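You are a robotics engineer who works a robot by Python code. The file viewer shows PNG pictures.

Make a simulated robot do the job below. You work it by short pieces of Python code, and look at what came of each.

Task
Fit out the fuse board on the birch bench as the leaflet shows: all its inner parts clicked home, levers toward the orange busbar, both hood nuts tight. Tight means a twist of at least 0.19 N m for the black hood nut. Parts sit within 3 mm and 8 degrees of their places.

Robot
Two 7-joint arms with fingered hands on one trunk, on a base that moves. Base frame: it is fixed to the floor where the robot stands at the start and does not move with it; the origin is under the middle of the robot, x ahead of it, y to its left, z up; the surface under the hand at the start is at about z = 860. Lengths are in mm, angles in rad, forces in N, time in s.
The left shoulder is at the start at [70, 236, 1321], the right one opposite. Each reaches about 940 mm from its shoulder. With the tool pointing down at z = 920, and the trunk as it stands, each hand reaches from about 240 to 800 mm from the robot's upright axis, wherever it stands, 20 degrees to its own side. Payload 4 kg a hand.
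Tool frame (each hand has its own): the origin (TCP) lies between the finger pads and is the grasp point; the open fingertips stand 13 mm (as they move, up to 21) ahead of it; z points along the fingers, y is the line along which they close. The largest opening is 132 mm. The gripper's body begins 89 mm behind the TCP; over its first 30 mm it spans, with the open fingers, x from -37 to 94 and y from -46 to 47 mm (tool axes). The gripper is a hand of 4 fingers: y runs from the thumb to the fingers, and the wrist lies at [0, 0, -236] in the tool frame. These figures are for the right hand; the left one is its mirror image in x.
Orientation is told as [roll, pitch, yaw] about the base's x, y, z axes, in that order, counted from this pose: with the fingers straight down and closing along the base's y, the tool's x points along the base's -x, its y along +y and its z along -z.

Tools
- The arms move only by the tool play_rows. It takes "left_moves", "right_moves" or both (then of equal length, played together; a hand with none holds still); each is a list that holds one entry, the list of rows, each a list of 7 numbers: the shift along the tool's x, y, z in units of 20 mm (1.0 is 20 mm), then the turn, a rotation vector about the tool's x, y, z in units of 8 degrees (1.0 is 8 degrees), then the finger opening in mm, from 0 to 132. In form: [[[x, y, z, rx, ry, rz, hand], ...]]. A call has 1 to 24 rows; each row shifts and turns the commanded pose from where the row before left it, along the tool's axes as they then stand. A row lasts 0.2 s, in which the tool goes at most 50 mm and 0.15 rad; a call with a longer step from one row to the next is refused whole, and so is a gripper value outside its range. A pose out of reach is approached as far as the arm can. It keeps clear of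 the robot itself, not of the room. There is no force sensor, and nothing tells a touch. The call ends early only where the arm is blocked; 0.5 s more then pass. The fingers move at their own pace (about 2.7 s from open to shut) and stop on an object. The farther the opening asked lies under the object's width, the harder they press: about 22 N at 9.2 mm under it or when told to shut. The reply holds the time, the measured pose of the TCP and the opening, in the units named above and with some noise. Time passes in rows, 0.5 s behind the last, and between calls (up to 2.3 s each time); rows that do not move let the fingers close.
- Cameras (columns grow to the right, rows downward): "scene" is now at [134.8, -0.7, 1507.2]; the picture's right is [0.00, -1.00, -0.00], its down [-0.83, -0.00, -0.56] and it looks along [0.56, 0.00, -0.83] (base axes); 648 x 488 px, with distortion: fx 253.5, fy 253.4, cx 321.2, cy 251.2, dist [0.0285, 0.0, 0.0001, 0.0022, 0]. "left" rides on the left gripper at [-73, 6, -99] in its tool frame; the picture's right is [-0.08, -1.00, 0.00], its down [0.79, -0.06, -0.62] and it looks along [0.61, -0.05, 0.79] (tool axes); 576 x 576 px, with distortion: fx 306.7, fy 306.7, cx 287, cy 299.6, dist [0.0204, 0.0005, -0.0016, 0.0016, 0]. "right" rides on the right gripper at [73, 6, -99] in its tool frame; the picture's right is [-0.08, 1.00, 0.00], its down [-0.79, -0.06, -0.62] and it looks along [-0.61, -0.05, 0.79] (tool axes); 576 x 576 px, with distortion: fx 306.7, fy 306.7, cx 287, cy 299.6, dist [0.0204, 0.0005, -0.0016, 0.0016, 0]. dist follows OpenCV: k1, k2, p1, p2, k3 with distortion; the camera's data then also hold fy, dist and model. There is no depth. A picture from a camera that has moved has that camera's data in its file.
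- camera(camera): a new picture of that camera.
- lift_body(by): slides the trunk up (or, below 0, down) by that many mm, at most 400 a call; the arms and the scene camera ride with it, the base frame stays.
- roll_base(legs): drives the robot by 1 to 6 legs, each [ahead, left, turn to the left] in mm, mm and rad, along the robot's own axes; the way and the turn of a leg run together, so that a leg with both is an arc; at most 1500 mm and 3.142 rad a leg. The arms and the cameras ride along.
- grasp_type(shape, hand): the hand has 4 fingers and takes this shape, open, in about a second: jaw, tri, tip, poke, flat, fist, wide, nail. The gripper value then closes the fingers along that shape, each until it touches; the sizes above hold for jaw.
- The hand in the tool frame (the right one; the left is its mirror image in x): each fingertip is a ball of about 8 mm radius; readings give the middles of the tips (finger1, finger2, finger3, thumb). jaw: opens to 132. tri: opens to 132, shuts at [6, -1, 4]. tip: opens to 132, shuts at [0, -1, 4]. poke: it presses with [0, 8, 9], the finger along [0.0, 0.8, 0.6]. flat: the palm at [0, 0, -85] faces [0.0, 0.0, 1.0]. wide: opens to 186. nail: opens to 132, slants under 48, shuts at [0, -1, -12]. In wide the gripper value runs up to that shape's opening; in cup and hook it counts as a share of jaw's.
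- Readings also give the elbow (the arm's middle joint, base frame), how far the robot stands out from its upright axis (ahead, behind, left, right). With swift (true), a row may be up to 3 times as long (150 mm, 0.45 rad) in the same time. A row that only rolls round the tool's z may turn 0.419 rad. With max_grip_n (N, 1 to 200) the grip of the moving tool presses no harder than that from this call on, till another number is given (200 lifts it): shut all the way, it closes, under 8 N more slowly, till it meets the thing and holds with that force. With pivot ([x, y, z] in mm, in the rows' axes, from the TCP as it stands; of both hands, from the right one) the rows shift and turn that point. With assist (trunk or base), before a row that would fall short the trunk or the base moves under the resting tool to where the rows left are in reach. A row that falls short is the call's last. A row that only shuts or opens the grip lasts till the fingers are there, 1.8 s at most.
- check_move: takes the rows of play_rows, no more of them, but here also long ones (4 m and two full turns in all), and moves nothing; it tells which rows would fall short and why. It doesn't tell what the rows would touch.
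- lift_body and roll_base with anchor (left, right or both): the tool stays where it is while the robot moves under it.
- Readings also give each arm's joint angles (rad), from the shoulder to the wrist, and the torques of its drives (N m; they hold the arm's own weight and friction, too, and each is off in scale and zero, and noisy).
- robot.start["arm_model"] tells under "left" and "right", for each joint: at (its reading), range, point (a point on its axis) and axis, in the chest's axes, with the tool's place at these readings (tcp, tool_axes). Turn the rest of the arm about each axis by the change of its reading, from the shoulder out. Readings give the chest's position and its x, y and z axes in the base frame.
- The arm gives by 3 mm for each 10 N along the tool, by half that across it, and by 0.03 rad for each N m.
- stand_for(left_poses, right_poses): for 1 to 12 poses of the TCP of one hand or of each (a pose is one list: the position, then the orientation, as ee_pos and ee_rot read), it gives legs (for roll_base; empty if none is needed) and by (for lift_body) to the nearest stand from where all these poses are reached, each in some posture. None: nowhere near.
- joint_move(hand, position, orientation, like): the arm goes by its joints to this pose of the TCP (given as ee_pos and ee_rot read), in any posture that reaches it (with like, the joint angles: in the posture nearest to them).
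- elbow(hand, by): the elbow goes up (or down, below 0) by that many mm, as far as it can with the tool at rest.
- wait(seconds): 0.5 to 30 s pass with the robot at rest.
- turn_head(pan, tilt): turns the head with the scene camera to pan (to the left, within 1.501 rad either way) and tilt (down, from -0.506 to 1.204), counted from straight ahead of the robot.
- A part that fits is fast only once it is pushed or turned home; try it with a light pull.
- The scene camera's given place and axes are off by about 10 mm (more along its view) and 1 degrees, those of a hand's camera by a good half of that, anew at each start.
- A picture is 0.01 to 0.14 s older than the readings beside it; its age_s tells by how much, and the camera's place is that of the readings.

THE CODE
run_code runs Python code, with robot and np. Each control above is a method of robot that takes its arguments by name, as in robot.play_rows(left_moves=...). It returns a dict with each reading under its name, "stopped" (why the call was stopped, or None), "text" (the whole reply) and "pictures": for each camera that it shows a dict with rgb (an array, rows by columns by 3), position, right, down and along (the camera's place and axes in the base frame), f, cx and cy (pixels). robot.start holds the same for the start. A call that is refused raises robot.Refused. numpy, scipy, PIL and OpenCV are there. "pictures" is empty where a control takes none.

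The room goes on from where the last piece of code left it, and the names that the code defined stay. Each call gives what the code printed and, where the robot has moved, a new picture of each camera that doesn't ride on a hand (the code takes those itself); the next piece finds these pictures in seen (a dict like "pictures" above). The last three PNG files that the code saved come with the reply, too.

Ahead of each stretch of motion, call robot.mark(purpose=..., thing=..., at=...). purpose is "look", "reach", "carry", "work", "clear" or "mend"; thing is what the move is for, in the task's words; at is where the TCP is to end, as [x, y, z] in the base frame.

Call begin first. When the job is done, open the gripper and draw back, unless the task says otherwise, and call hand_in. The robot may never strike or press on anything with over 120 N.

Request:
begin()

```text
The code runs in /workdir/runs/start0.
time: 0.0
left_ee_pos: [475.0, 101.0, 1140.1]
left_ee_rot: [0.0, 0.003, -0.001]
left_grip_width: 131.8
left_shape: jaw
left_fingertips: [[-22.9, 73.6, 4.2], [-0.6, 74.5, 5.2], [23.1, 73.8, 5.8], [0.3, -75.8, 4.3]]
left_joint angles: [2.054, 0.476, -1.758, 1.922, -1.461, 0.414, -1.714]
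left_joint torques: [16.99, 0.15, 9.35, -3.14, 0.02, -0.04, 0.12]
left_elbow: [358.8, 366.8, 1465.7]
right_ee_pos: [472.9, -299.0, 1169.4]
right_ee_rot: [-0.002, 0.0, -0.001]
right_grip_width: 132.0
right_shape: jaw
right_fingertips: [[22.9, 74.2, 5.3], [-0.1, 73.5, 5.0], [-23.2, 73.3, 4.9], [0.2, -75.5, 3.6]]
right_joint angles: [-0.464, 2.452, 0.555, 2.019, -1.093, 0.627, 1.059]
right_joint torques: [11.07, 6.54, 3.89, -4.75, -0.02, -0.12, -0.06]
right_elbow: [216.0, -444.0, 1556.7]
trunk travel left (down, up): [-800.0, 140.0]
robot x, y, heading: [-3.3, -5.2, 0.001]
stands out: [575.0, 288.0, 434.0, 528.0]
chest position: [2.9, -0.9, 1320.9]
chest axes: [[1.0, 0.0, -0.0034], [0.0, 1.0, 0.0006], [0.0034, -0.0006, 1.0]]
head pan, tilt: [0.002, 0.972]
at 0 s; pictures: scene
```

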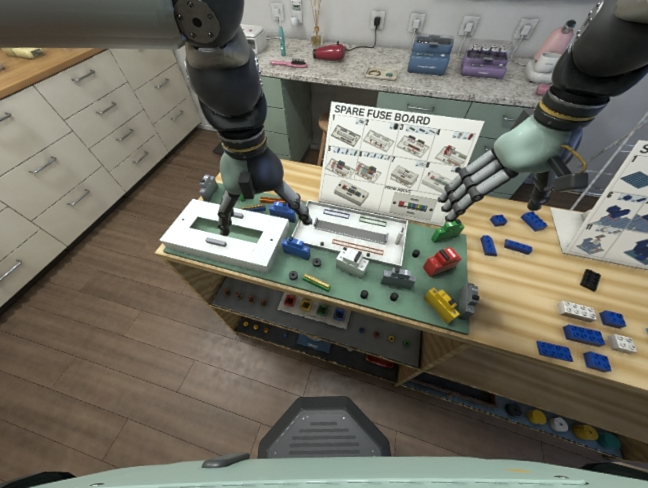

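```python
import numpy as np, cv2
from PIL import Image
print(robot.start.keys())
print(robot.start['text'] if 'text' in robot.start else '')
pics={}
for c in ['scene','left','right']:
    r=robot.camera(camera=c)
    p=r['pictures'][c]
    pics[c]=p
    print(c,{k:(v if k!='rgb' else v.shape) for k,v in p.items()})
    im=Image.fromarray(p['rgb'])
    im.resize((im.width*2,im.height*2),Image.LANCZOS).save(f'{c}.png')
print(robot.start['arm_model'])
```

```text
dict_keys(['stopped', 'text', 'time', 'left_ee_pos', 'left_ee_rot', 'left_grip_width', 'left_shape', 'left_fingertips', 'left_joint angles', 'left_joint torques', 'left_elbow', 'right_ee_pos', 'right_ee_rot', 'right_grip_width', 'right_shape', 'right_fingertips', 'right_joint angles', 'right_joint torques', 'right_elbow', 'trunk travel left (down, up)', 'robot x, y, heading', 'stands out', 'chest position', 'chest axes', 'head pan, tilt', 'pictures', 'arm_model'])
time: 0.0
left_ee_pos: [475.0, 101.0, 1140.1]
left_ee_rot: [0.0, 0.003, -0.001]
left_grip_width: 131.8
left_shape: jaw
left_fingertips: [[-22.9, 73.6, 4.2], [-0.6, 74.5, 5.2], [23.1, 73.8, 5.8], [0.3, -75.8, 4.3]]
left_joint angles: [2.054, 0.476, -1.758, 1.922, -1.461, 0.414, -1.714]
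left_joint torques: [16.99, 0.15, 9.35, -3.14, 0.02, -0.04, 0.12]
left_elbow: [358.8, 366.8, 1465.7]
right_ee_pos: [472.9, -299.0, 1169.4]
right_ee_rot: [-0.002, 0.0, -0.001]
right_grip_width: 132.0
right_shape: jaw
right_fingertips: [[22.9, 74.2, 5.3], [-0.1, 73.5, 5.0], [-23.2, 73.3, 4.9], [0.2, -75.5, 3.6]]
right_joint angles: [-0.464, 2.452, 0.555, 2.019, -1.093, 0.627, 1.059]
right_joint torques: [11.07, 6.54, 3.89, -4.75, -0.02, -0.12, -0.06]
right_elbow: [216.0, -444.0, 1556.7]
trunk travel left (down, up): [-800.0, 140.0]
robot x, y, heading: [-3.3, -5.2, 0.001]
stands out: [575.0, 288.0, 434.0, 528.0]
chest position: [2.9, -0.9, 1320.9]
chest axes: [[1.0, 0.0, -0.0034], [0.0, 1.0, 0.0006], [0.0034, -0.0006, 1.0]]
head pan, tilt: [0.002, 0.972]
scene {'position': array([ 1.3480e+02, -7.0000e-01,  1.5072e+03]), 'right': array([ 1.6e-03, -1.0e+00, -6.0e-04]), 'down': array([-0.8284, -0.001 , -0.5602]), 'along': array([ 0.5602,  0.0014, -0.8284]), 'f': 253.5, 'cx': 321.2, 'cy': 251.2, 'fy': 253.4, 'dist': array([0.0285, 0.    , 0.0001, 0.0022, 0.    ]), 'model': 'radial', 'age_s': 0.048, 'rgb': (488, 648, 3)}
left {'position': array([ 547. ,  105.9, 1237.6]), 'right': array([ 7.78e-02, -9.97e-01,  7.00e-04]), 'down': array([-0.7848, -0.0608,  0.6168]), 'along': array([-0.6149, -0.0484, -0.7871]), 'f': 306.7, 'cx': 287.0, 'cy': 299.6, 'fy': 306.7, 'dist': array([ 0.0204,  0.0005, -0.0016,  0.0016,  0.    ]), 'model': 'radial', 'age_s': 0.052, 'rgb': (576, 576, 3)}
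right {'position': array([ 401.1, -294.7, 1270.2]), 'right': array([0.0784, 0.9969, 0.0011]), 'down': array([ 0.7855, -0.0624,  0.6158]), 'along': array([ 0.614 , -0.0473, -0.7879]), 'f': 306.7, 'cx': 287.0, 'cy': 299.6, 'fy': 306.7, 'dist': array([ 0.0204,  0.0005, -0.0016,  0.0016,  0.    ]), 'model': 'radial', 'age_s': 0.053, 'rgb': (576, 576, 3)}
{'left': {'at': [2.05425, 0.47578, -1.7579, 1.92143, -1.46067, 0.41277, -1.71322], 'range': [[-1.15192, 2.96706], [-0.40143, 2.56563], [-2.56563, 2.56563], [0.03491, 2.51327], [-1.46608, 1.46608], [-2.00713, 2.00713], [-3.00197, 3.00197]], 'point': [[65.6, 163.0, 0.4], [65.6, 236.3, 0.4], [147.5, 284.0, 43.7], [353.7, 368.0, 146.2], [434.1, 98.2, 131.2], [465.6, 102.7, 59.5], [465.9, 102.6, 4.5]], 'axis': [[0.0, -1.0, 0.0006], [-0.4678, 0.0005, 0.8838], [-0.7857, -0.4582, -0.4156], [0.3843, 0.1649, -0.9084], [-0.9044, -0.1304, -0.4063], [-0.1421, 0.9899, -0.0014], [-0.0057, 0.0006, 1.0]], 'slides': [False, False, False, False, False, False, False], 'tcp': [467.0, 102.5, -176.9], 'tool_axes': [[-1.0, -0.0002, -0.0057], [-0.0002, 1.0, -0.0006], [0.0057, -0.0006, -1.0]]}, 'right': {'at': [-0.46373, 2.45236, 0.55571, 2.019, -1.09293, 0.6257, 1.05959], 'range': [[-1.15192, 2.96706], [-0.40143, 2.56563], [-2.56563, 2.56563], [0.03491, 2.51327], [-1.46608, 1.46608], [-2.00713, 2.00713], [-3.00197, 3.00197]], 'point': [[65.6, -161.5, 0.6], [65.6, -234.7, 0.6], [101.3, -301.0, 72.7], [213.2, -442.7, 238.5], [423.5, -275.2, 153.6], [464.0, -297.7, 90.2], [464.3, -297.8, 35.2]], 'axis': [[0.0, -1.0, 0.0006], [-0.8959, 0.0003, 0.4442], [0.3428, -0.6355, 0.6918], [-0.2326, 0.656, 0.718], [0.7033, -0.3964, 0.5901], [0.4894, 0.872, 0.0024], [0.0059, -0.0006, -1.0]], 'slides': [False, False, False, False, False, False, False], 'tcp': [465.3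, -297.9, -146.1], 'tool_axes': [[-1.0, 0.0002, -0.0059], [0.0002, 1.0, -0.0006], [0.0059, -0.0006, -1.0]]}}
at 0 s; pictures: scene.png, left.png, right.png
```

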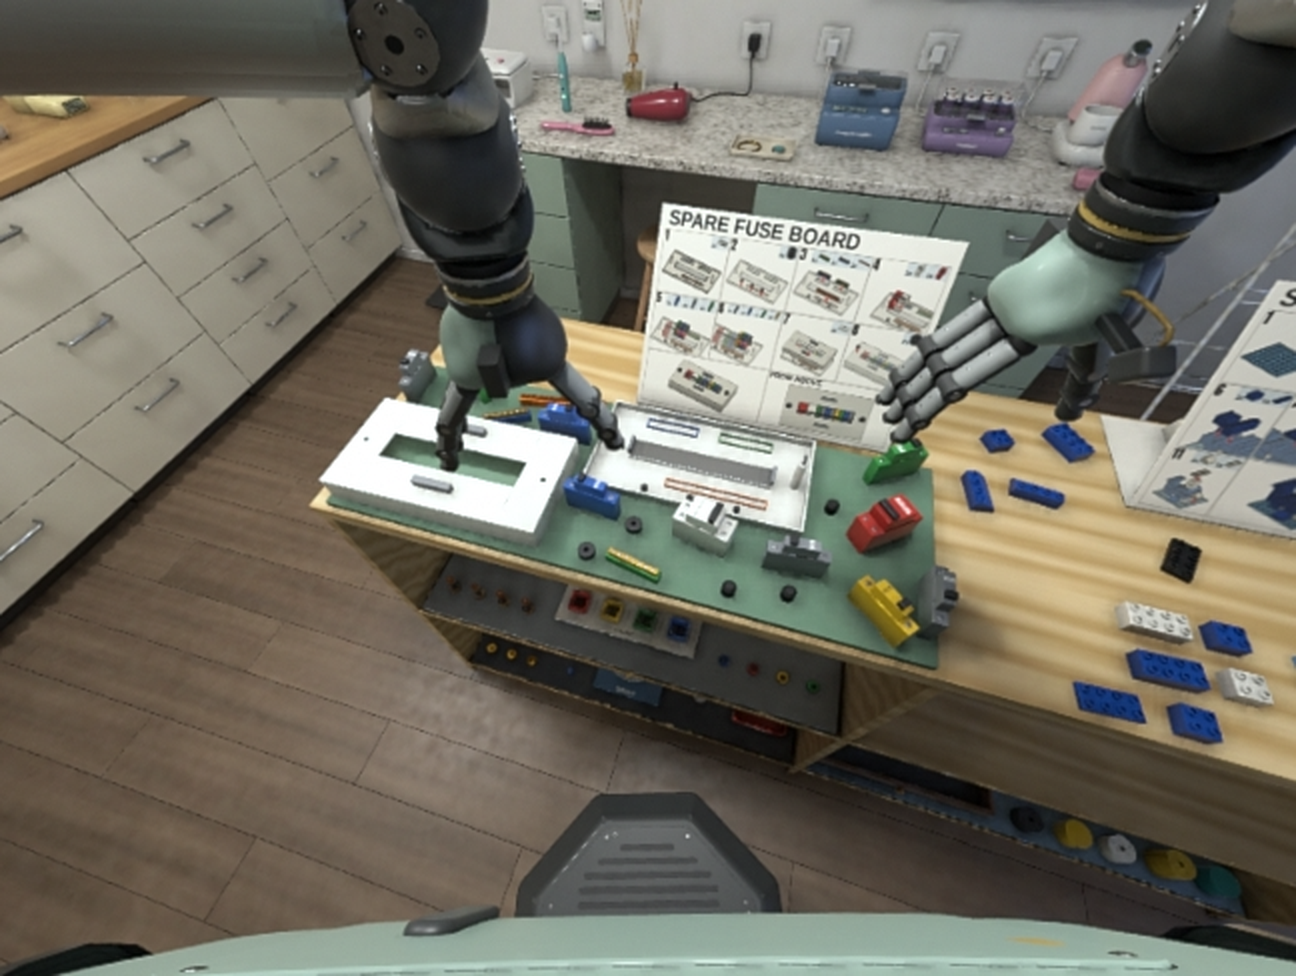

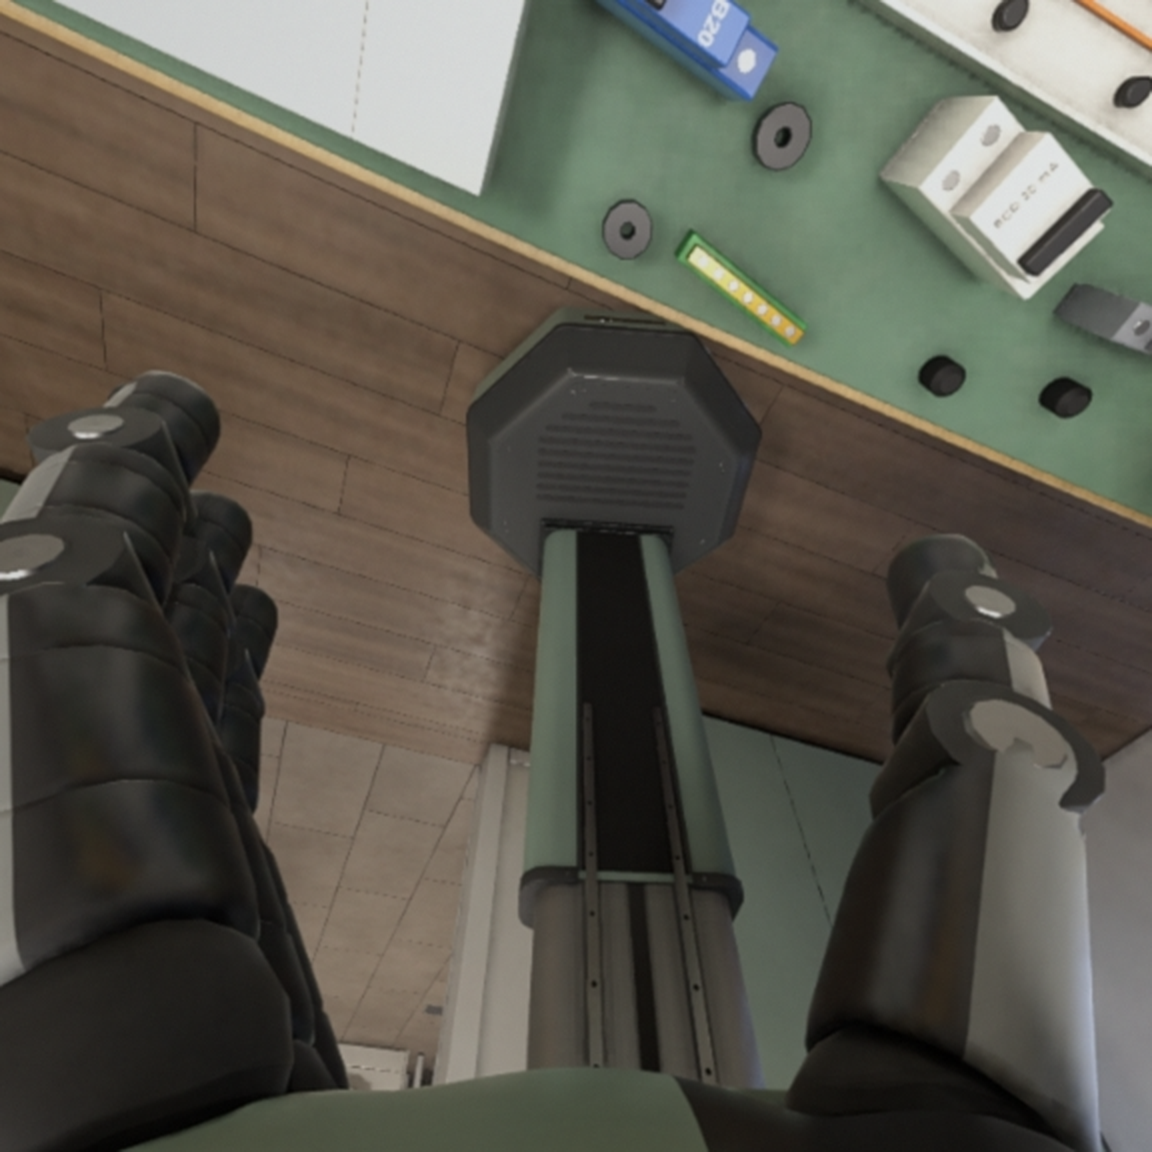

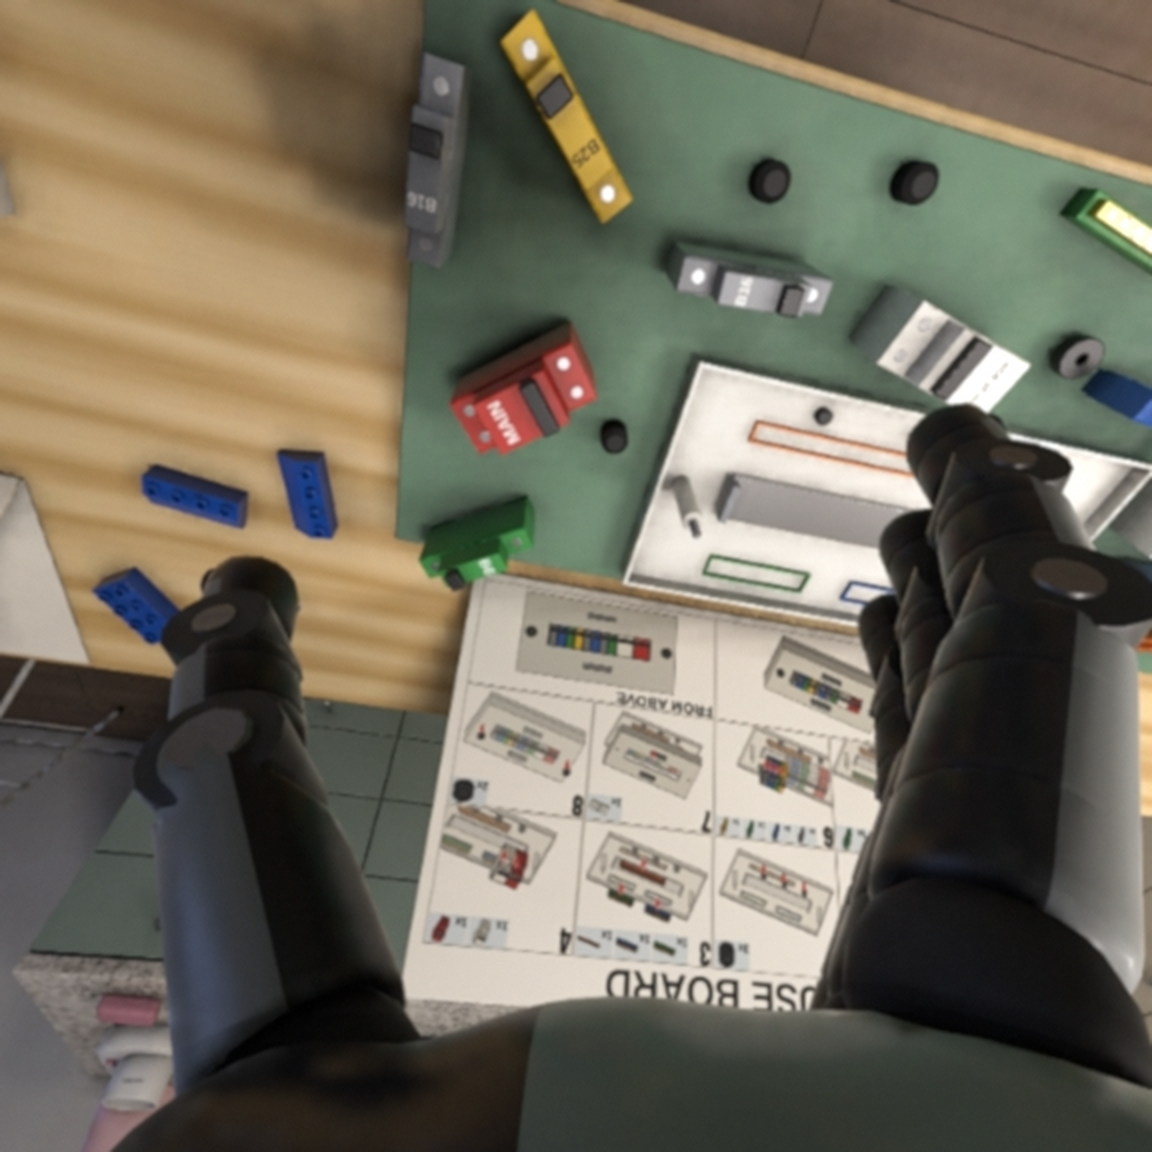

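```python
def avgpic(c,n=6):
    ps=[robot.camera(camera=c)['pictures'][c] for _ in range(n)]
    p=dict(ps[-1]); p['rgb']=np.mean([q['rgb'].astype(np.float32) for q in ps],0).round().astype(np.uint8)
    p['position']=np.mean([q['position'] for q in ps],0)
    for k in ['right','down','along']:
        v=np.mean([q[k] for q in ps],0); p[k]=v/np.linalg.norm(v)
    return p
def crop(p,x0,y0,x1,y1,s,name,rot=0):
    im=Image.fromarray(p['rgb'][y0:y1,x0:x1])
    im=im.resize((int(im.width*s),int(im.height*s)),Image.BICUBIC)
    if rot: im=im.rotate(rot,expand=True)
    im.save(name)
import time
t=time.time()
S0=avgpic('scene'); R0=avgpic('right'); L0=avgpic('left')
print(time.time()-t, robot.camera(camera='scene').get('time'))
crop(S0,310,90,500,230,7,'a.png')
crop(R0,195,280,445,510,5,'b.png',180)
crop(S0,150,160,500,345,4,'c.png')
```

```text
18.19025421142578 None
at 0 s; pictures: a.png, b.png, c.png
```

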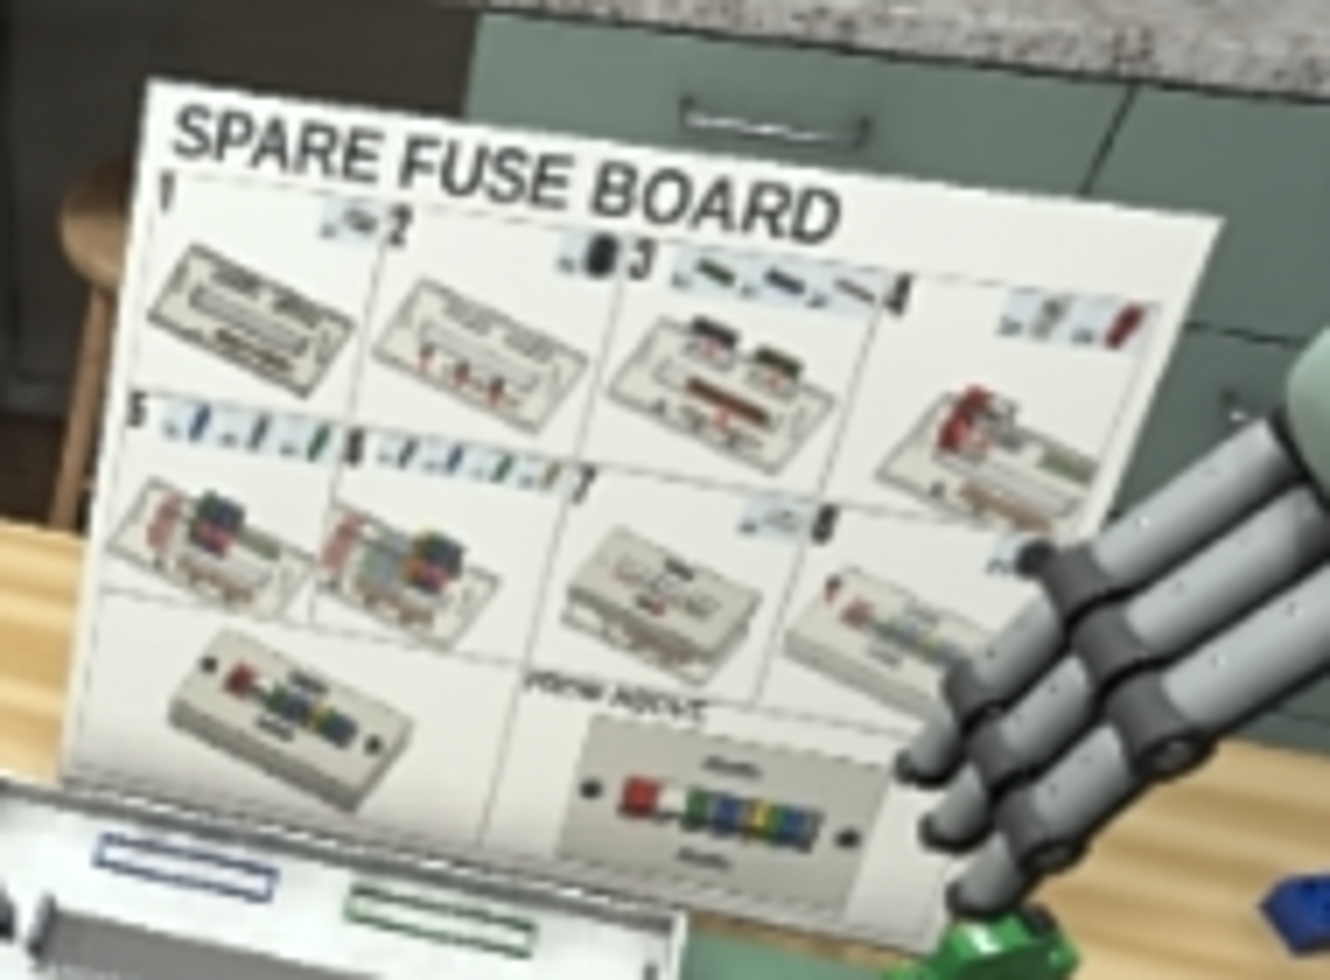

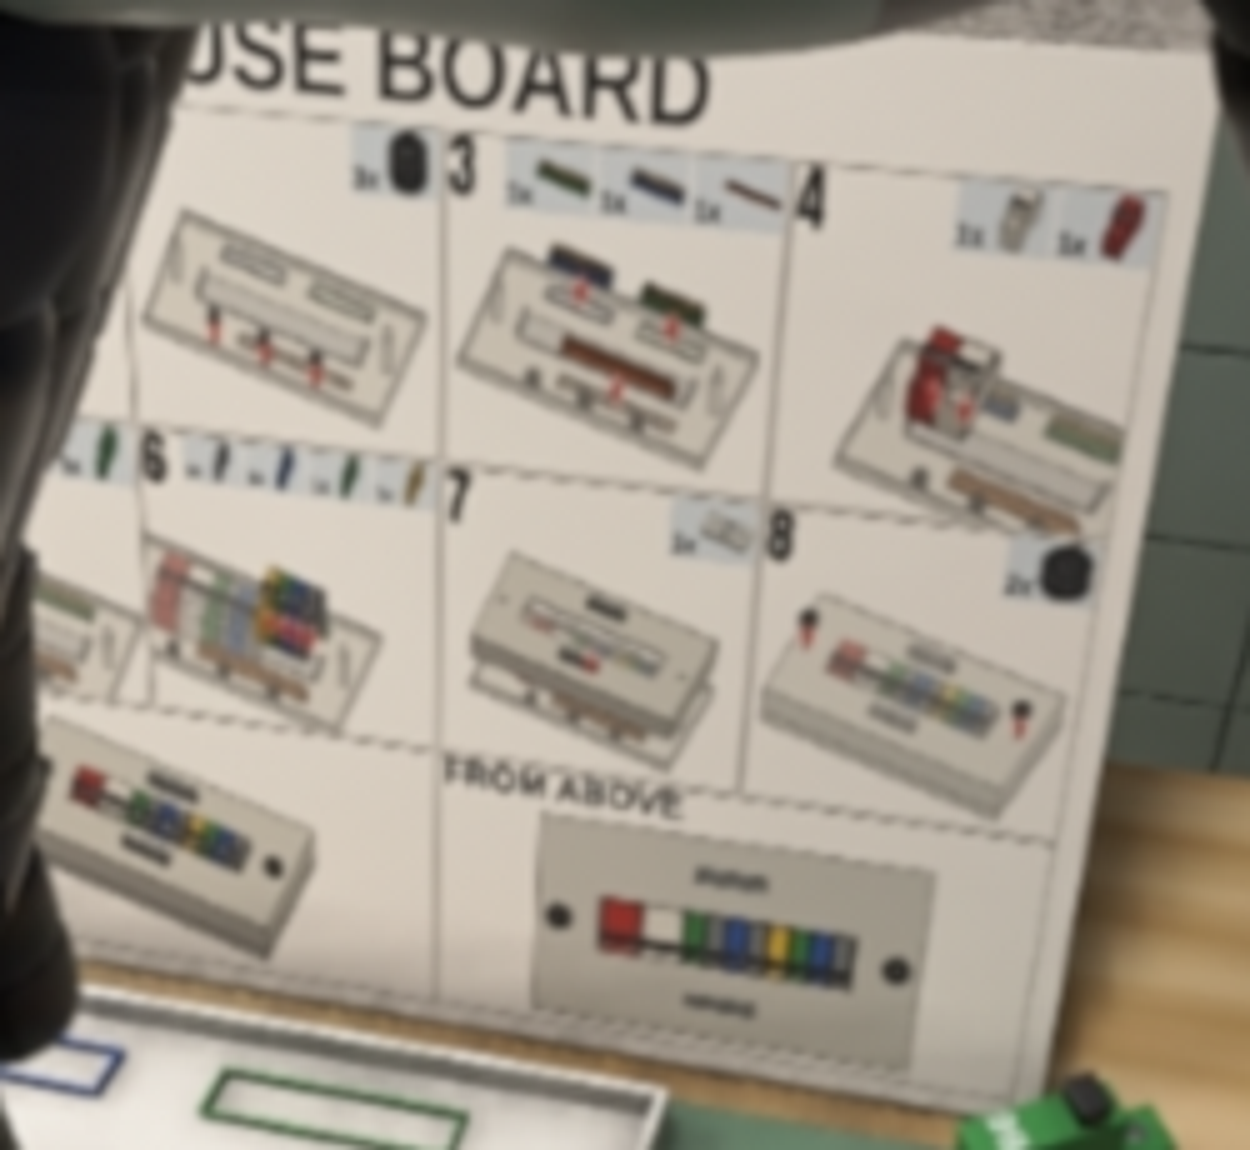

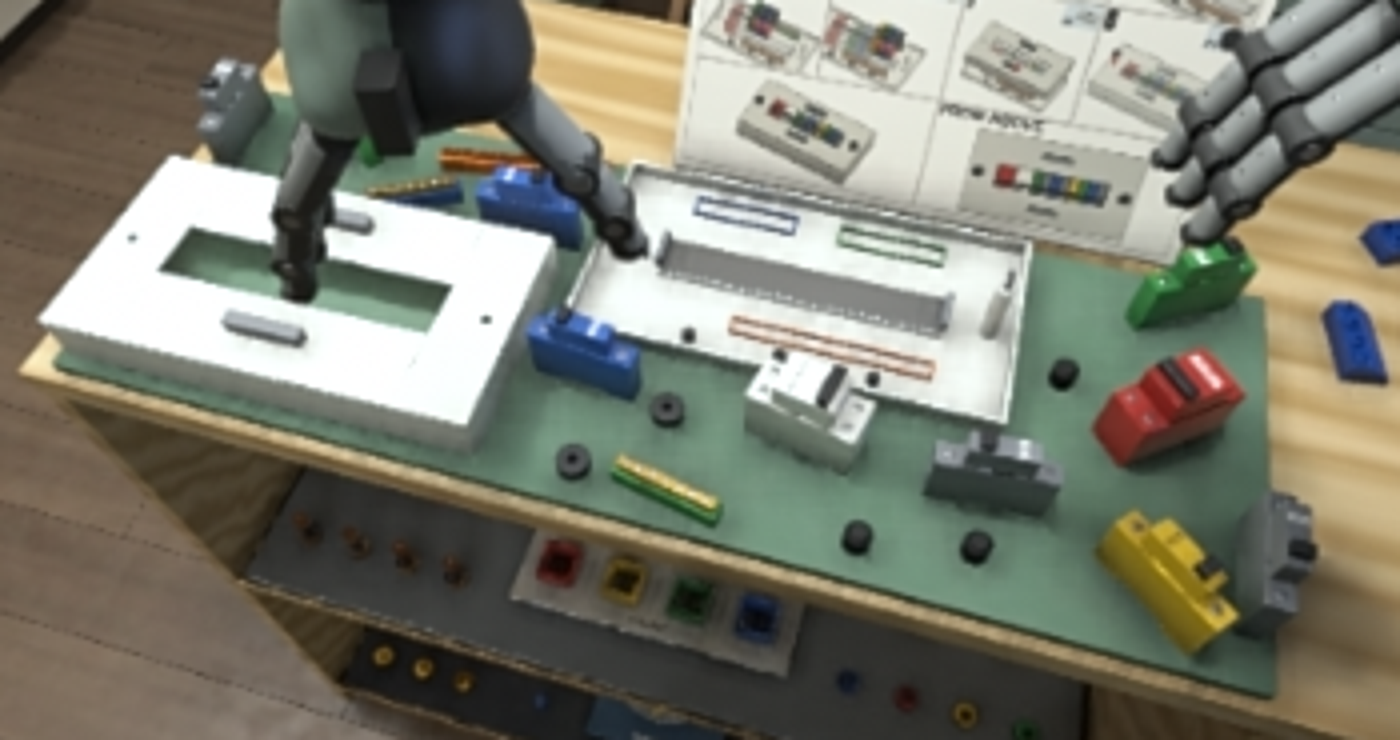

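```python
from scipy.spatial.transform import Rotation as Rot
np.set_printoptions(precision=2,suppress=True,linewidth=160)
def Kmat(p): return np.array([[p['f'],0,p['cx']],[0,p['fy'],p['cy']],[0,0,1.]])
def Rcam(p):
    M=np.array([p['right'],p['down'],p['along']],float).T
    u,s,vt=np.linalg.svd(M); return u@vt
def proj(p,X):
    X=np.asarray(X,float); sh=X.shape[:-1]
    Xc=(X.reshape(-1,3)-p['position'])@Rcam(p)
    x=Xc[:,0]/Xc[:,2]; y=Xc[:,1]/Xc[:,2]
    k1,k2,p1,p2,k3=p['dist']; r2=x*x+y*y
    d=1+k1*r2+k2*r2*r2+k3*r2**3
    xd=x*d+2*p1*x*y+p2*(r2+2*x*x); yd=y*d+p1*(r2+2*y*y)+2*p2*x*y
    uv=np.stack([p['f']*xd+p['cx'],p['fy']*yd+p['cy']],-1)
    uv[Xc[:,2]<=1]=-1e4
    return uv.reshape(sh+(2,))
def ray(p,uv):
    uv=np.asarray(uv,float).reshape(-1,1,2)
    n=cv2.undistortPoints(uv,Kmat(p),np.array(p['dist'],float)).reshape(-1,2)
    d=np.c_[n,np.ones(len(n))]@Rcam(p).T
    return d/np.linalg.norm(d,axis=1,keepdims=True)
def onz(p,uv,z):
    d=ray(p,uv); t=(z-p['position'][2])/d[:,2]
    r=p['position']+d*t[:,None]
    return r[0] if len(r)==1 else r
def tri(obs):
    A=np.zeros((3,3)); b=np.zeros(3)
    for p,uv in obs:
        d=ray(p,uv)[0]; M=np.eye(3)-np.outer(d,d); A+=M; b+=M@p['position']
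    X=np.linalg.solve(A,b)
    return X,[np.round(proj(p,X)-np.array(uv),1) for p,uv in obs]
def ortho(p,z,xr,yr,s,name=None,grid=50):
    # picture: up = +x, left = +y
    H=int((xr[1]-xr[0])*s); W=int((yr[1]-yr[0])*s)
    xs=xr[1]-np.arange(H)/s; ys=yr[1]-np.arange(W)/s
    X=np.stack([np.repeat(xs[:,None],W,1),np.repeat(ys[None],H,0),np.full((H,W),z)],-1)
    uv=proj(p,X).astype(np.float32)
    im=cv2.remap(p['rgb'],uv[...,0],uv[...,1],cv2.INTER_CUBIC)
    if grid:
        ov=im.copy()
        for x in range(int(np.ceil(xr[0]/grid))*grid,int(xr[1])+1,grid):
            r=int((xr[1]-x)*s); cv2.line(ov,(0,r),(W,r),(255,255,0),1); cv2.putText(im,str(x),(2,r-2),0,0.45,(255,0,255),1);cv2.putText(ov,str(x),(2,r-2),0,0.45,(255,0,255),1)
        for y in range(int(np.ceil(yr[0]/grid))*grid,int(yr[1])+1,grid):
            c=int((yr[1]-y)*s); cv2.line(ov,(c,0),(c,H),(255,255,0),1); cv2.putText(im,str(y),(c+2,12),0,0.45,(255,0,255),1);cv2.putText(ov,str(y),(c+2,12),0,0.45,(255,0,255),1)
        im=cv2.addWeighted(im,0.7,ov,0.3,0)
    if name: Image.fromarray(im).save(name)
    return im
ortho(S0,862,(300,780),(-420,500),1.5,'a.png')
ortho(R0,862,(300,780),(-420,200),2,'b.png')
ortho(L0,862,(300,600),(-250,400),2,'c.png')
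```

```text
at 0 s; pictures: a.png, b.png, c.png
```

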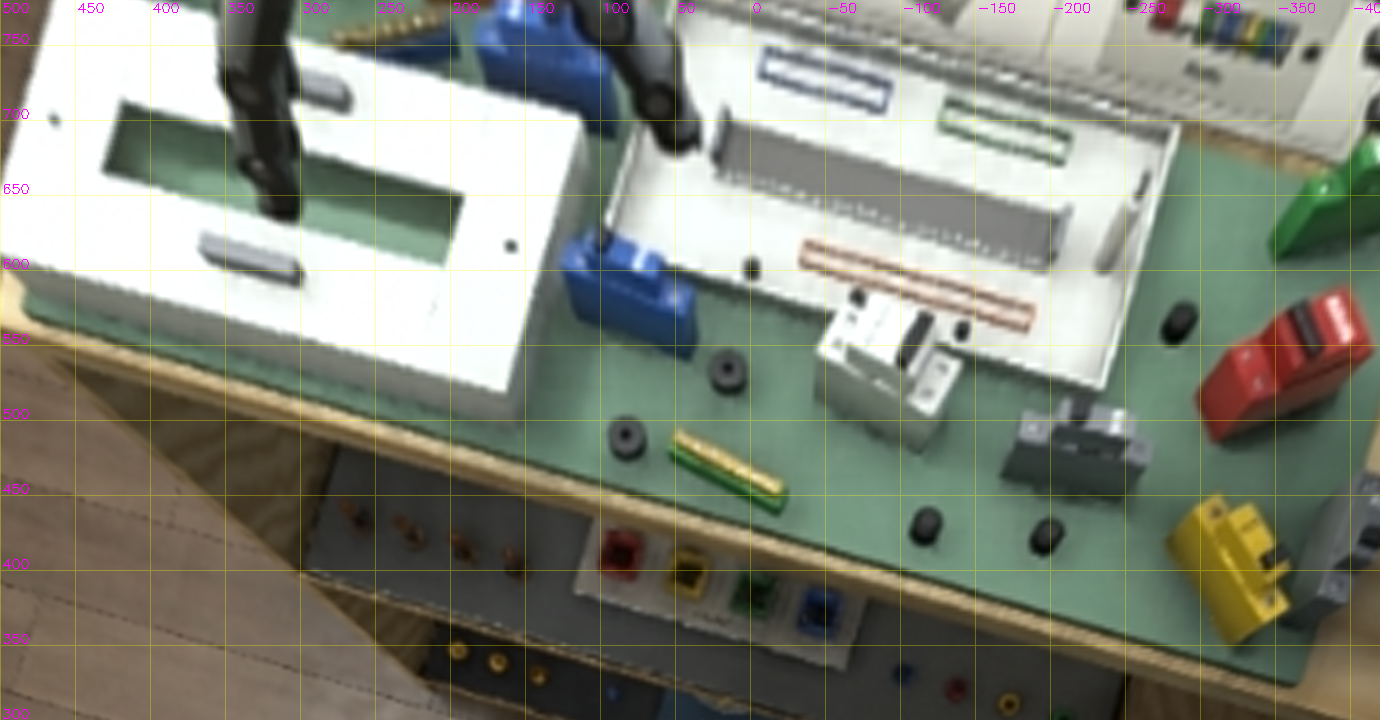

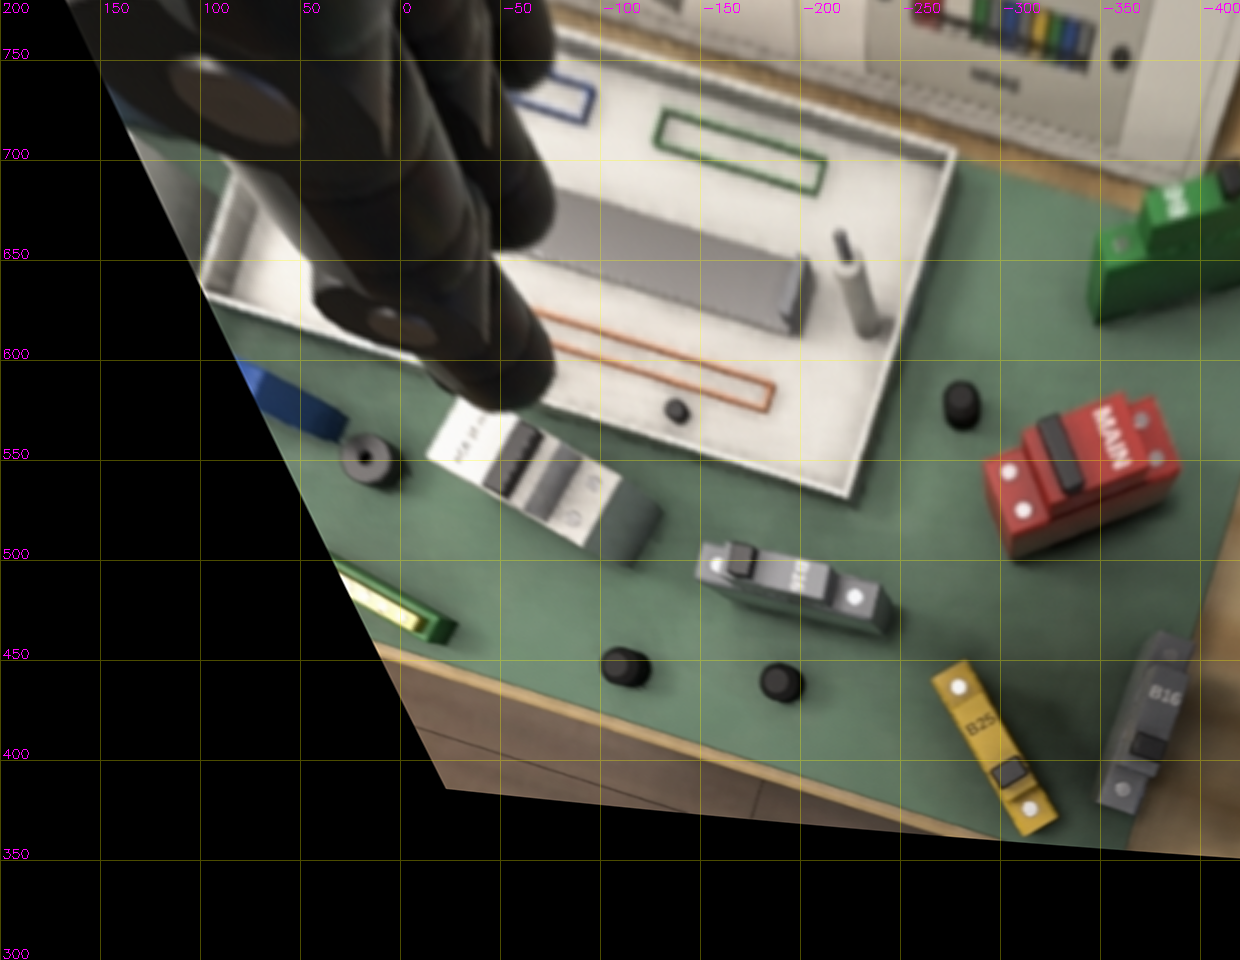

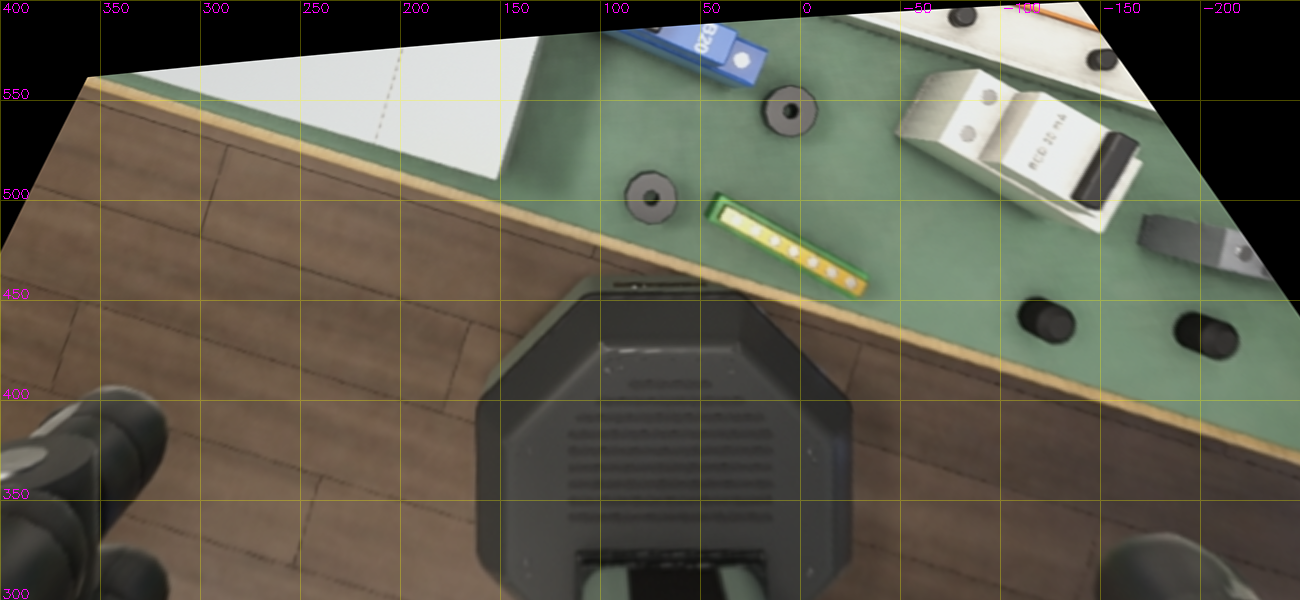

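```python
ortho(S0,862,(500,1000),(0,650),2,'a.png')
crop(L0,430,0,576,120,8,'b.png')
crop(R0,280,150,480,320,6,'c.png')
for i in range(4):
    r=robot.camera(camera='right'); p=r['pictures']['right']; print(p['position'],np.round(p['along'],4).tolist(),p['age_s'])
print(r.keys()); print(r['text'])
print([m for m in dir(robot) if not m.startswith('_')])
```

```text
[ 401.1 -294.7 1270.2] [0.614, -0.0473, -0.7879] 0.053
[ 401.1 -294.7 1270.2] [0.614, -0.0473, -0.7879] 0.053
[ 401.1 -294.7 1270.2] [0.614, -0.0473, -0.7879] 0.053
[ 401.1 -294.7 1270.2] [0.614, -0.0473, -0.7879] 0.053
dict_keys(['stopped', 'text', 'taken', 'pictures'])
taken
['Refused', 'start']
at 0 s; pictures: a.png, b.png, c.png
```

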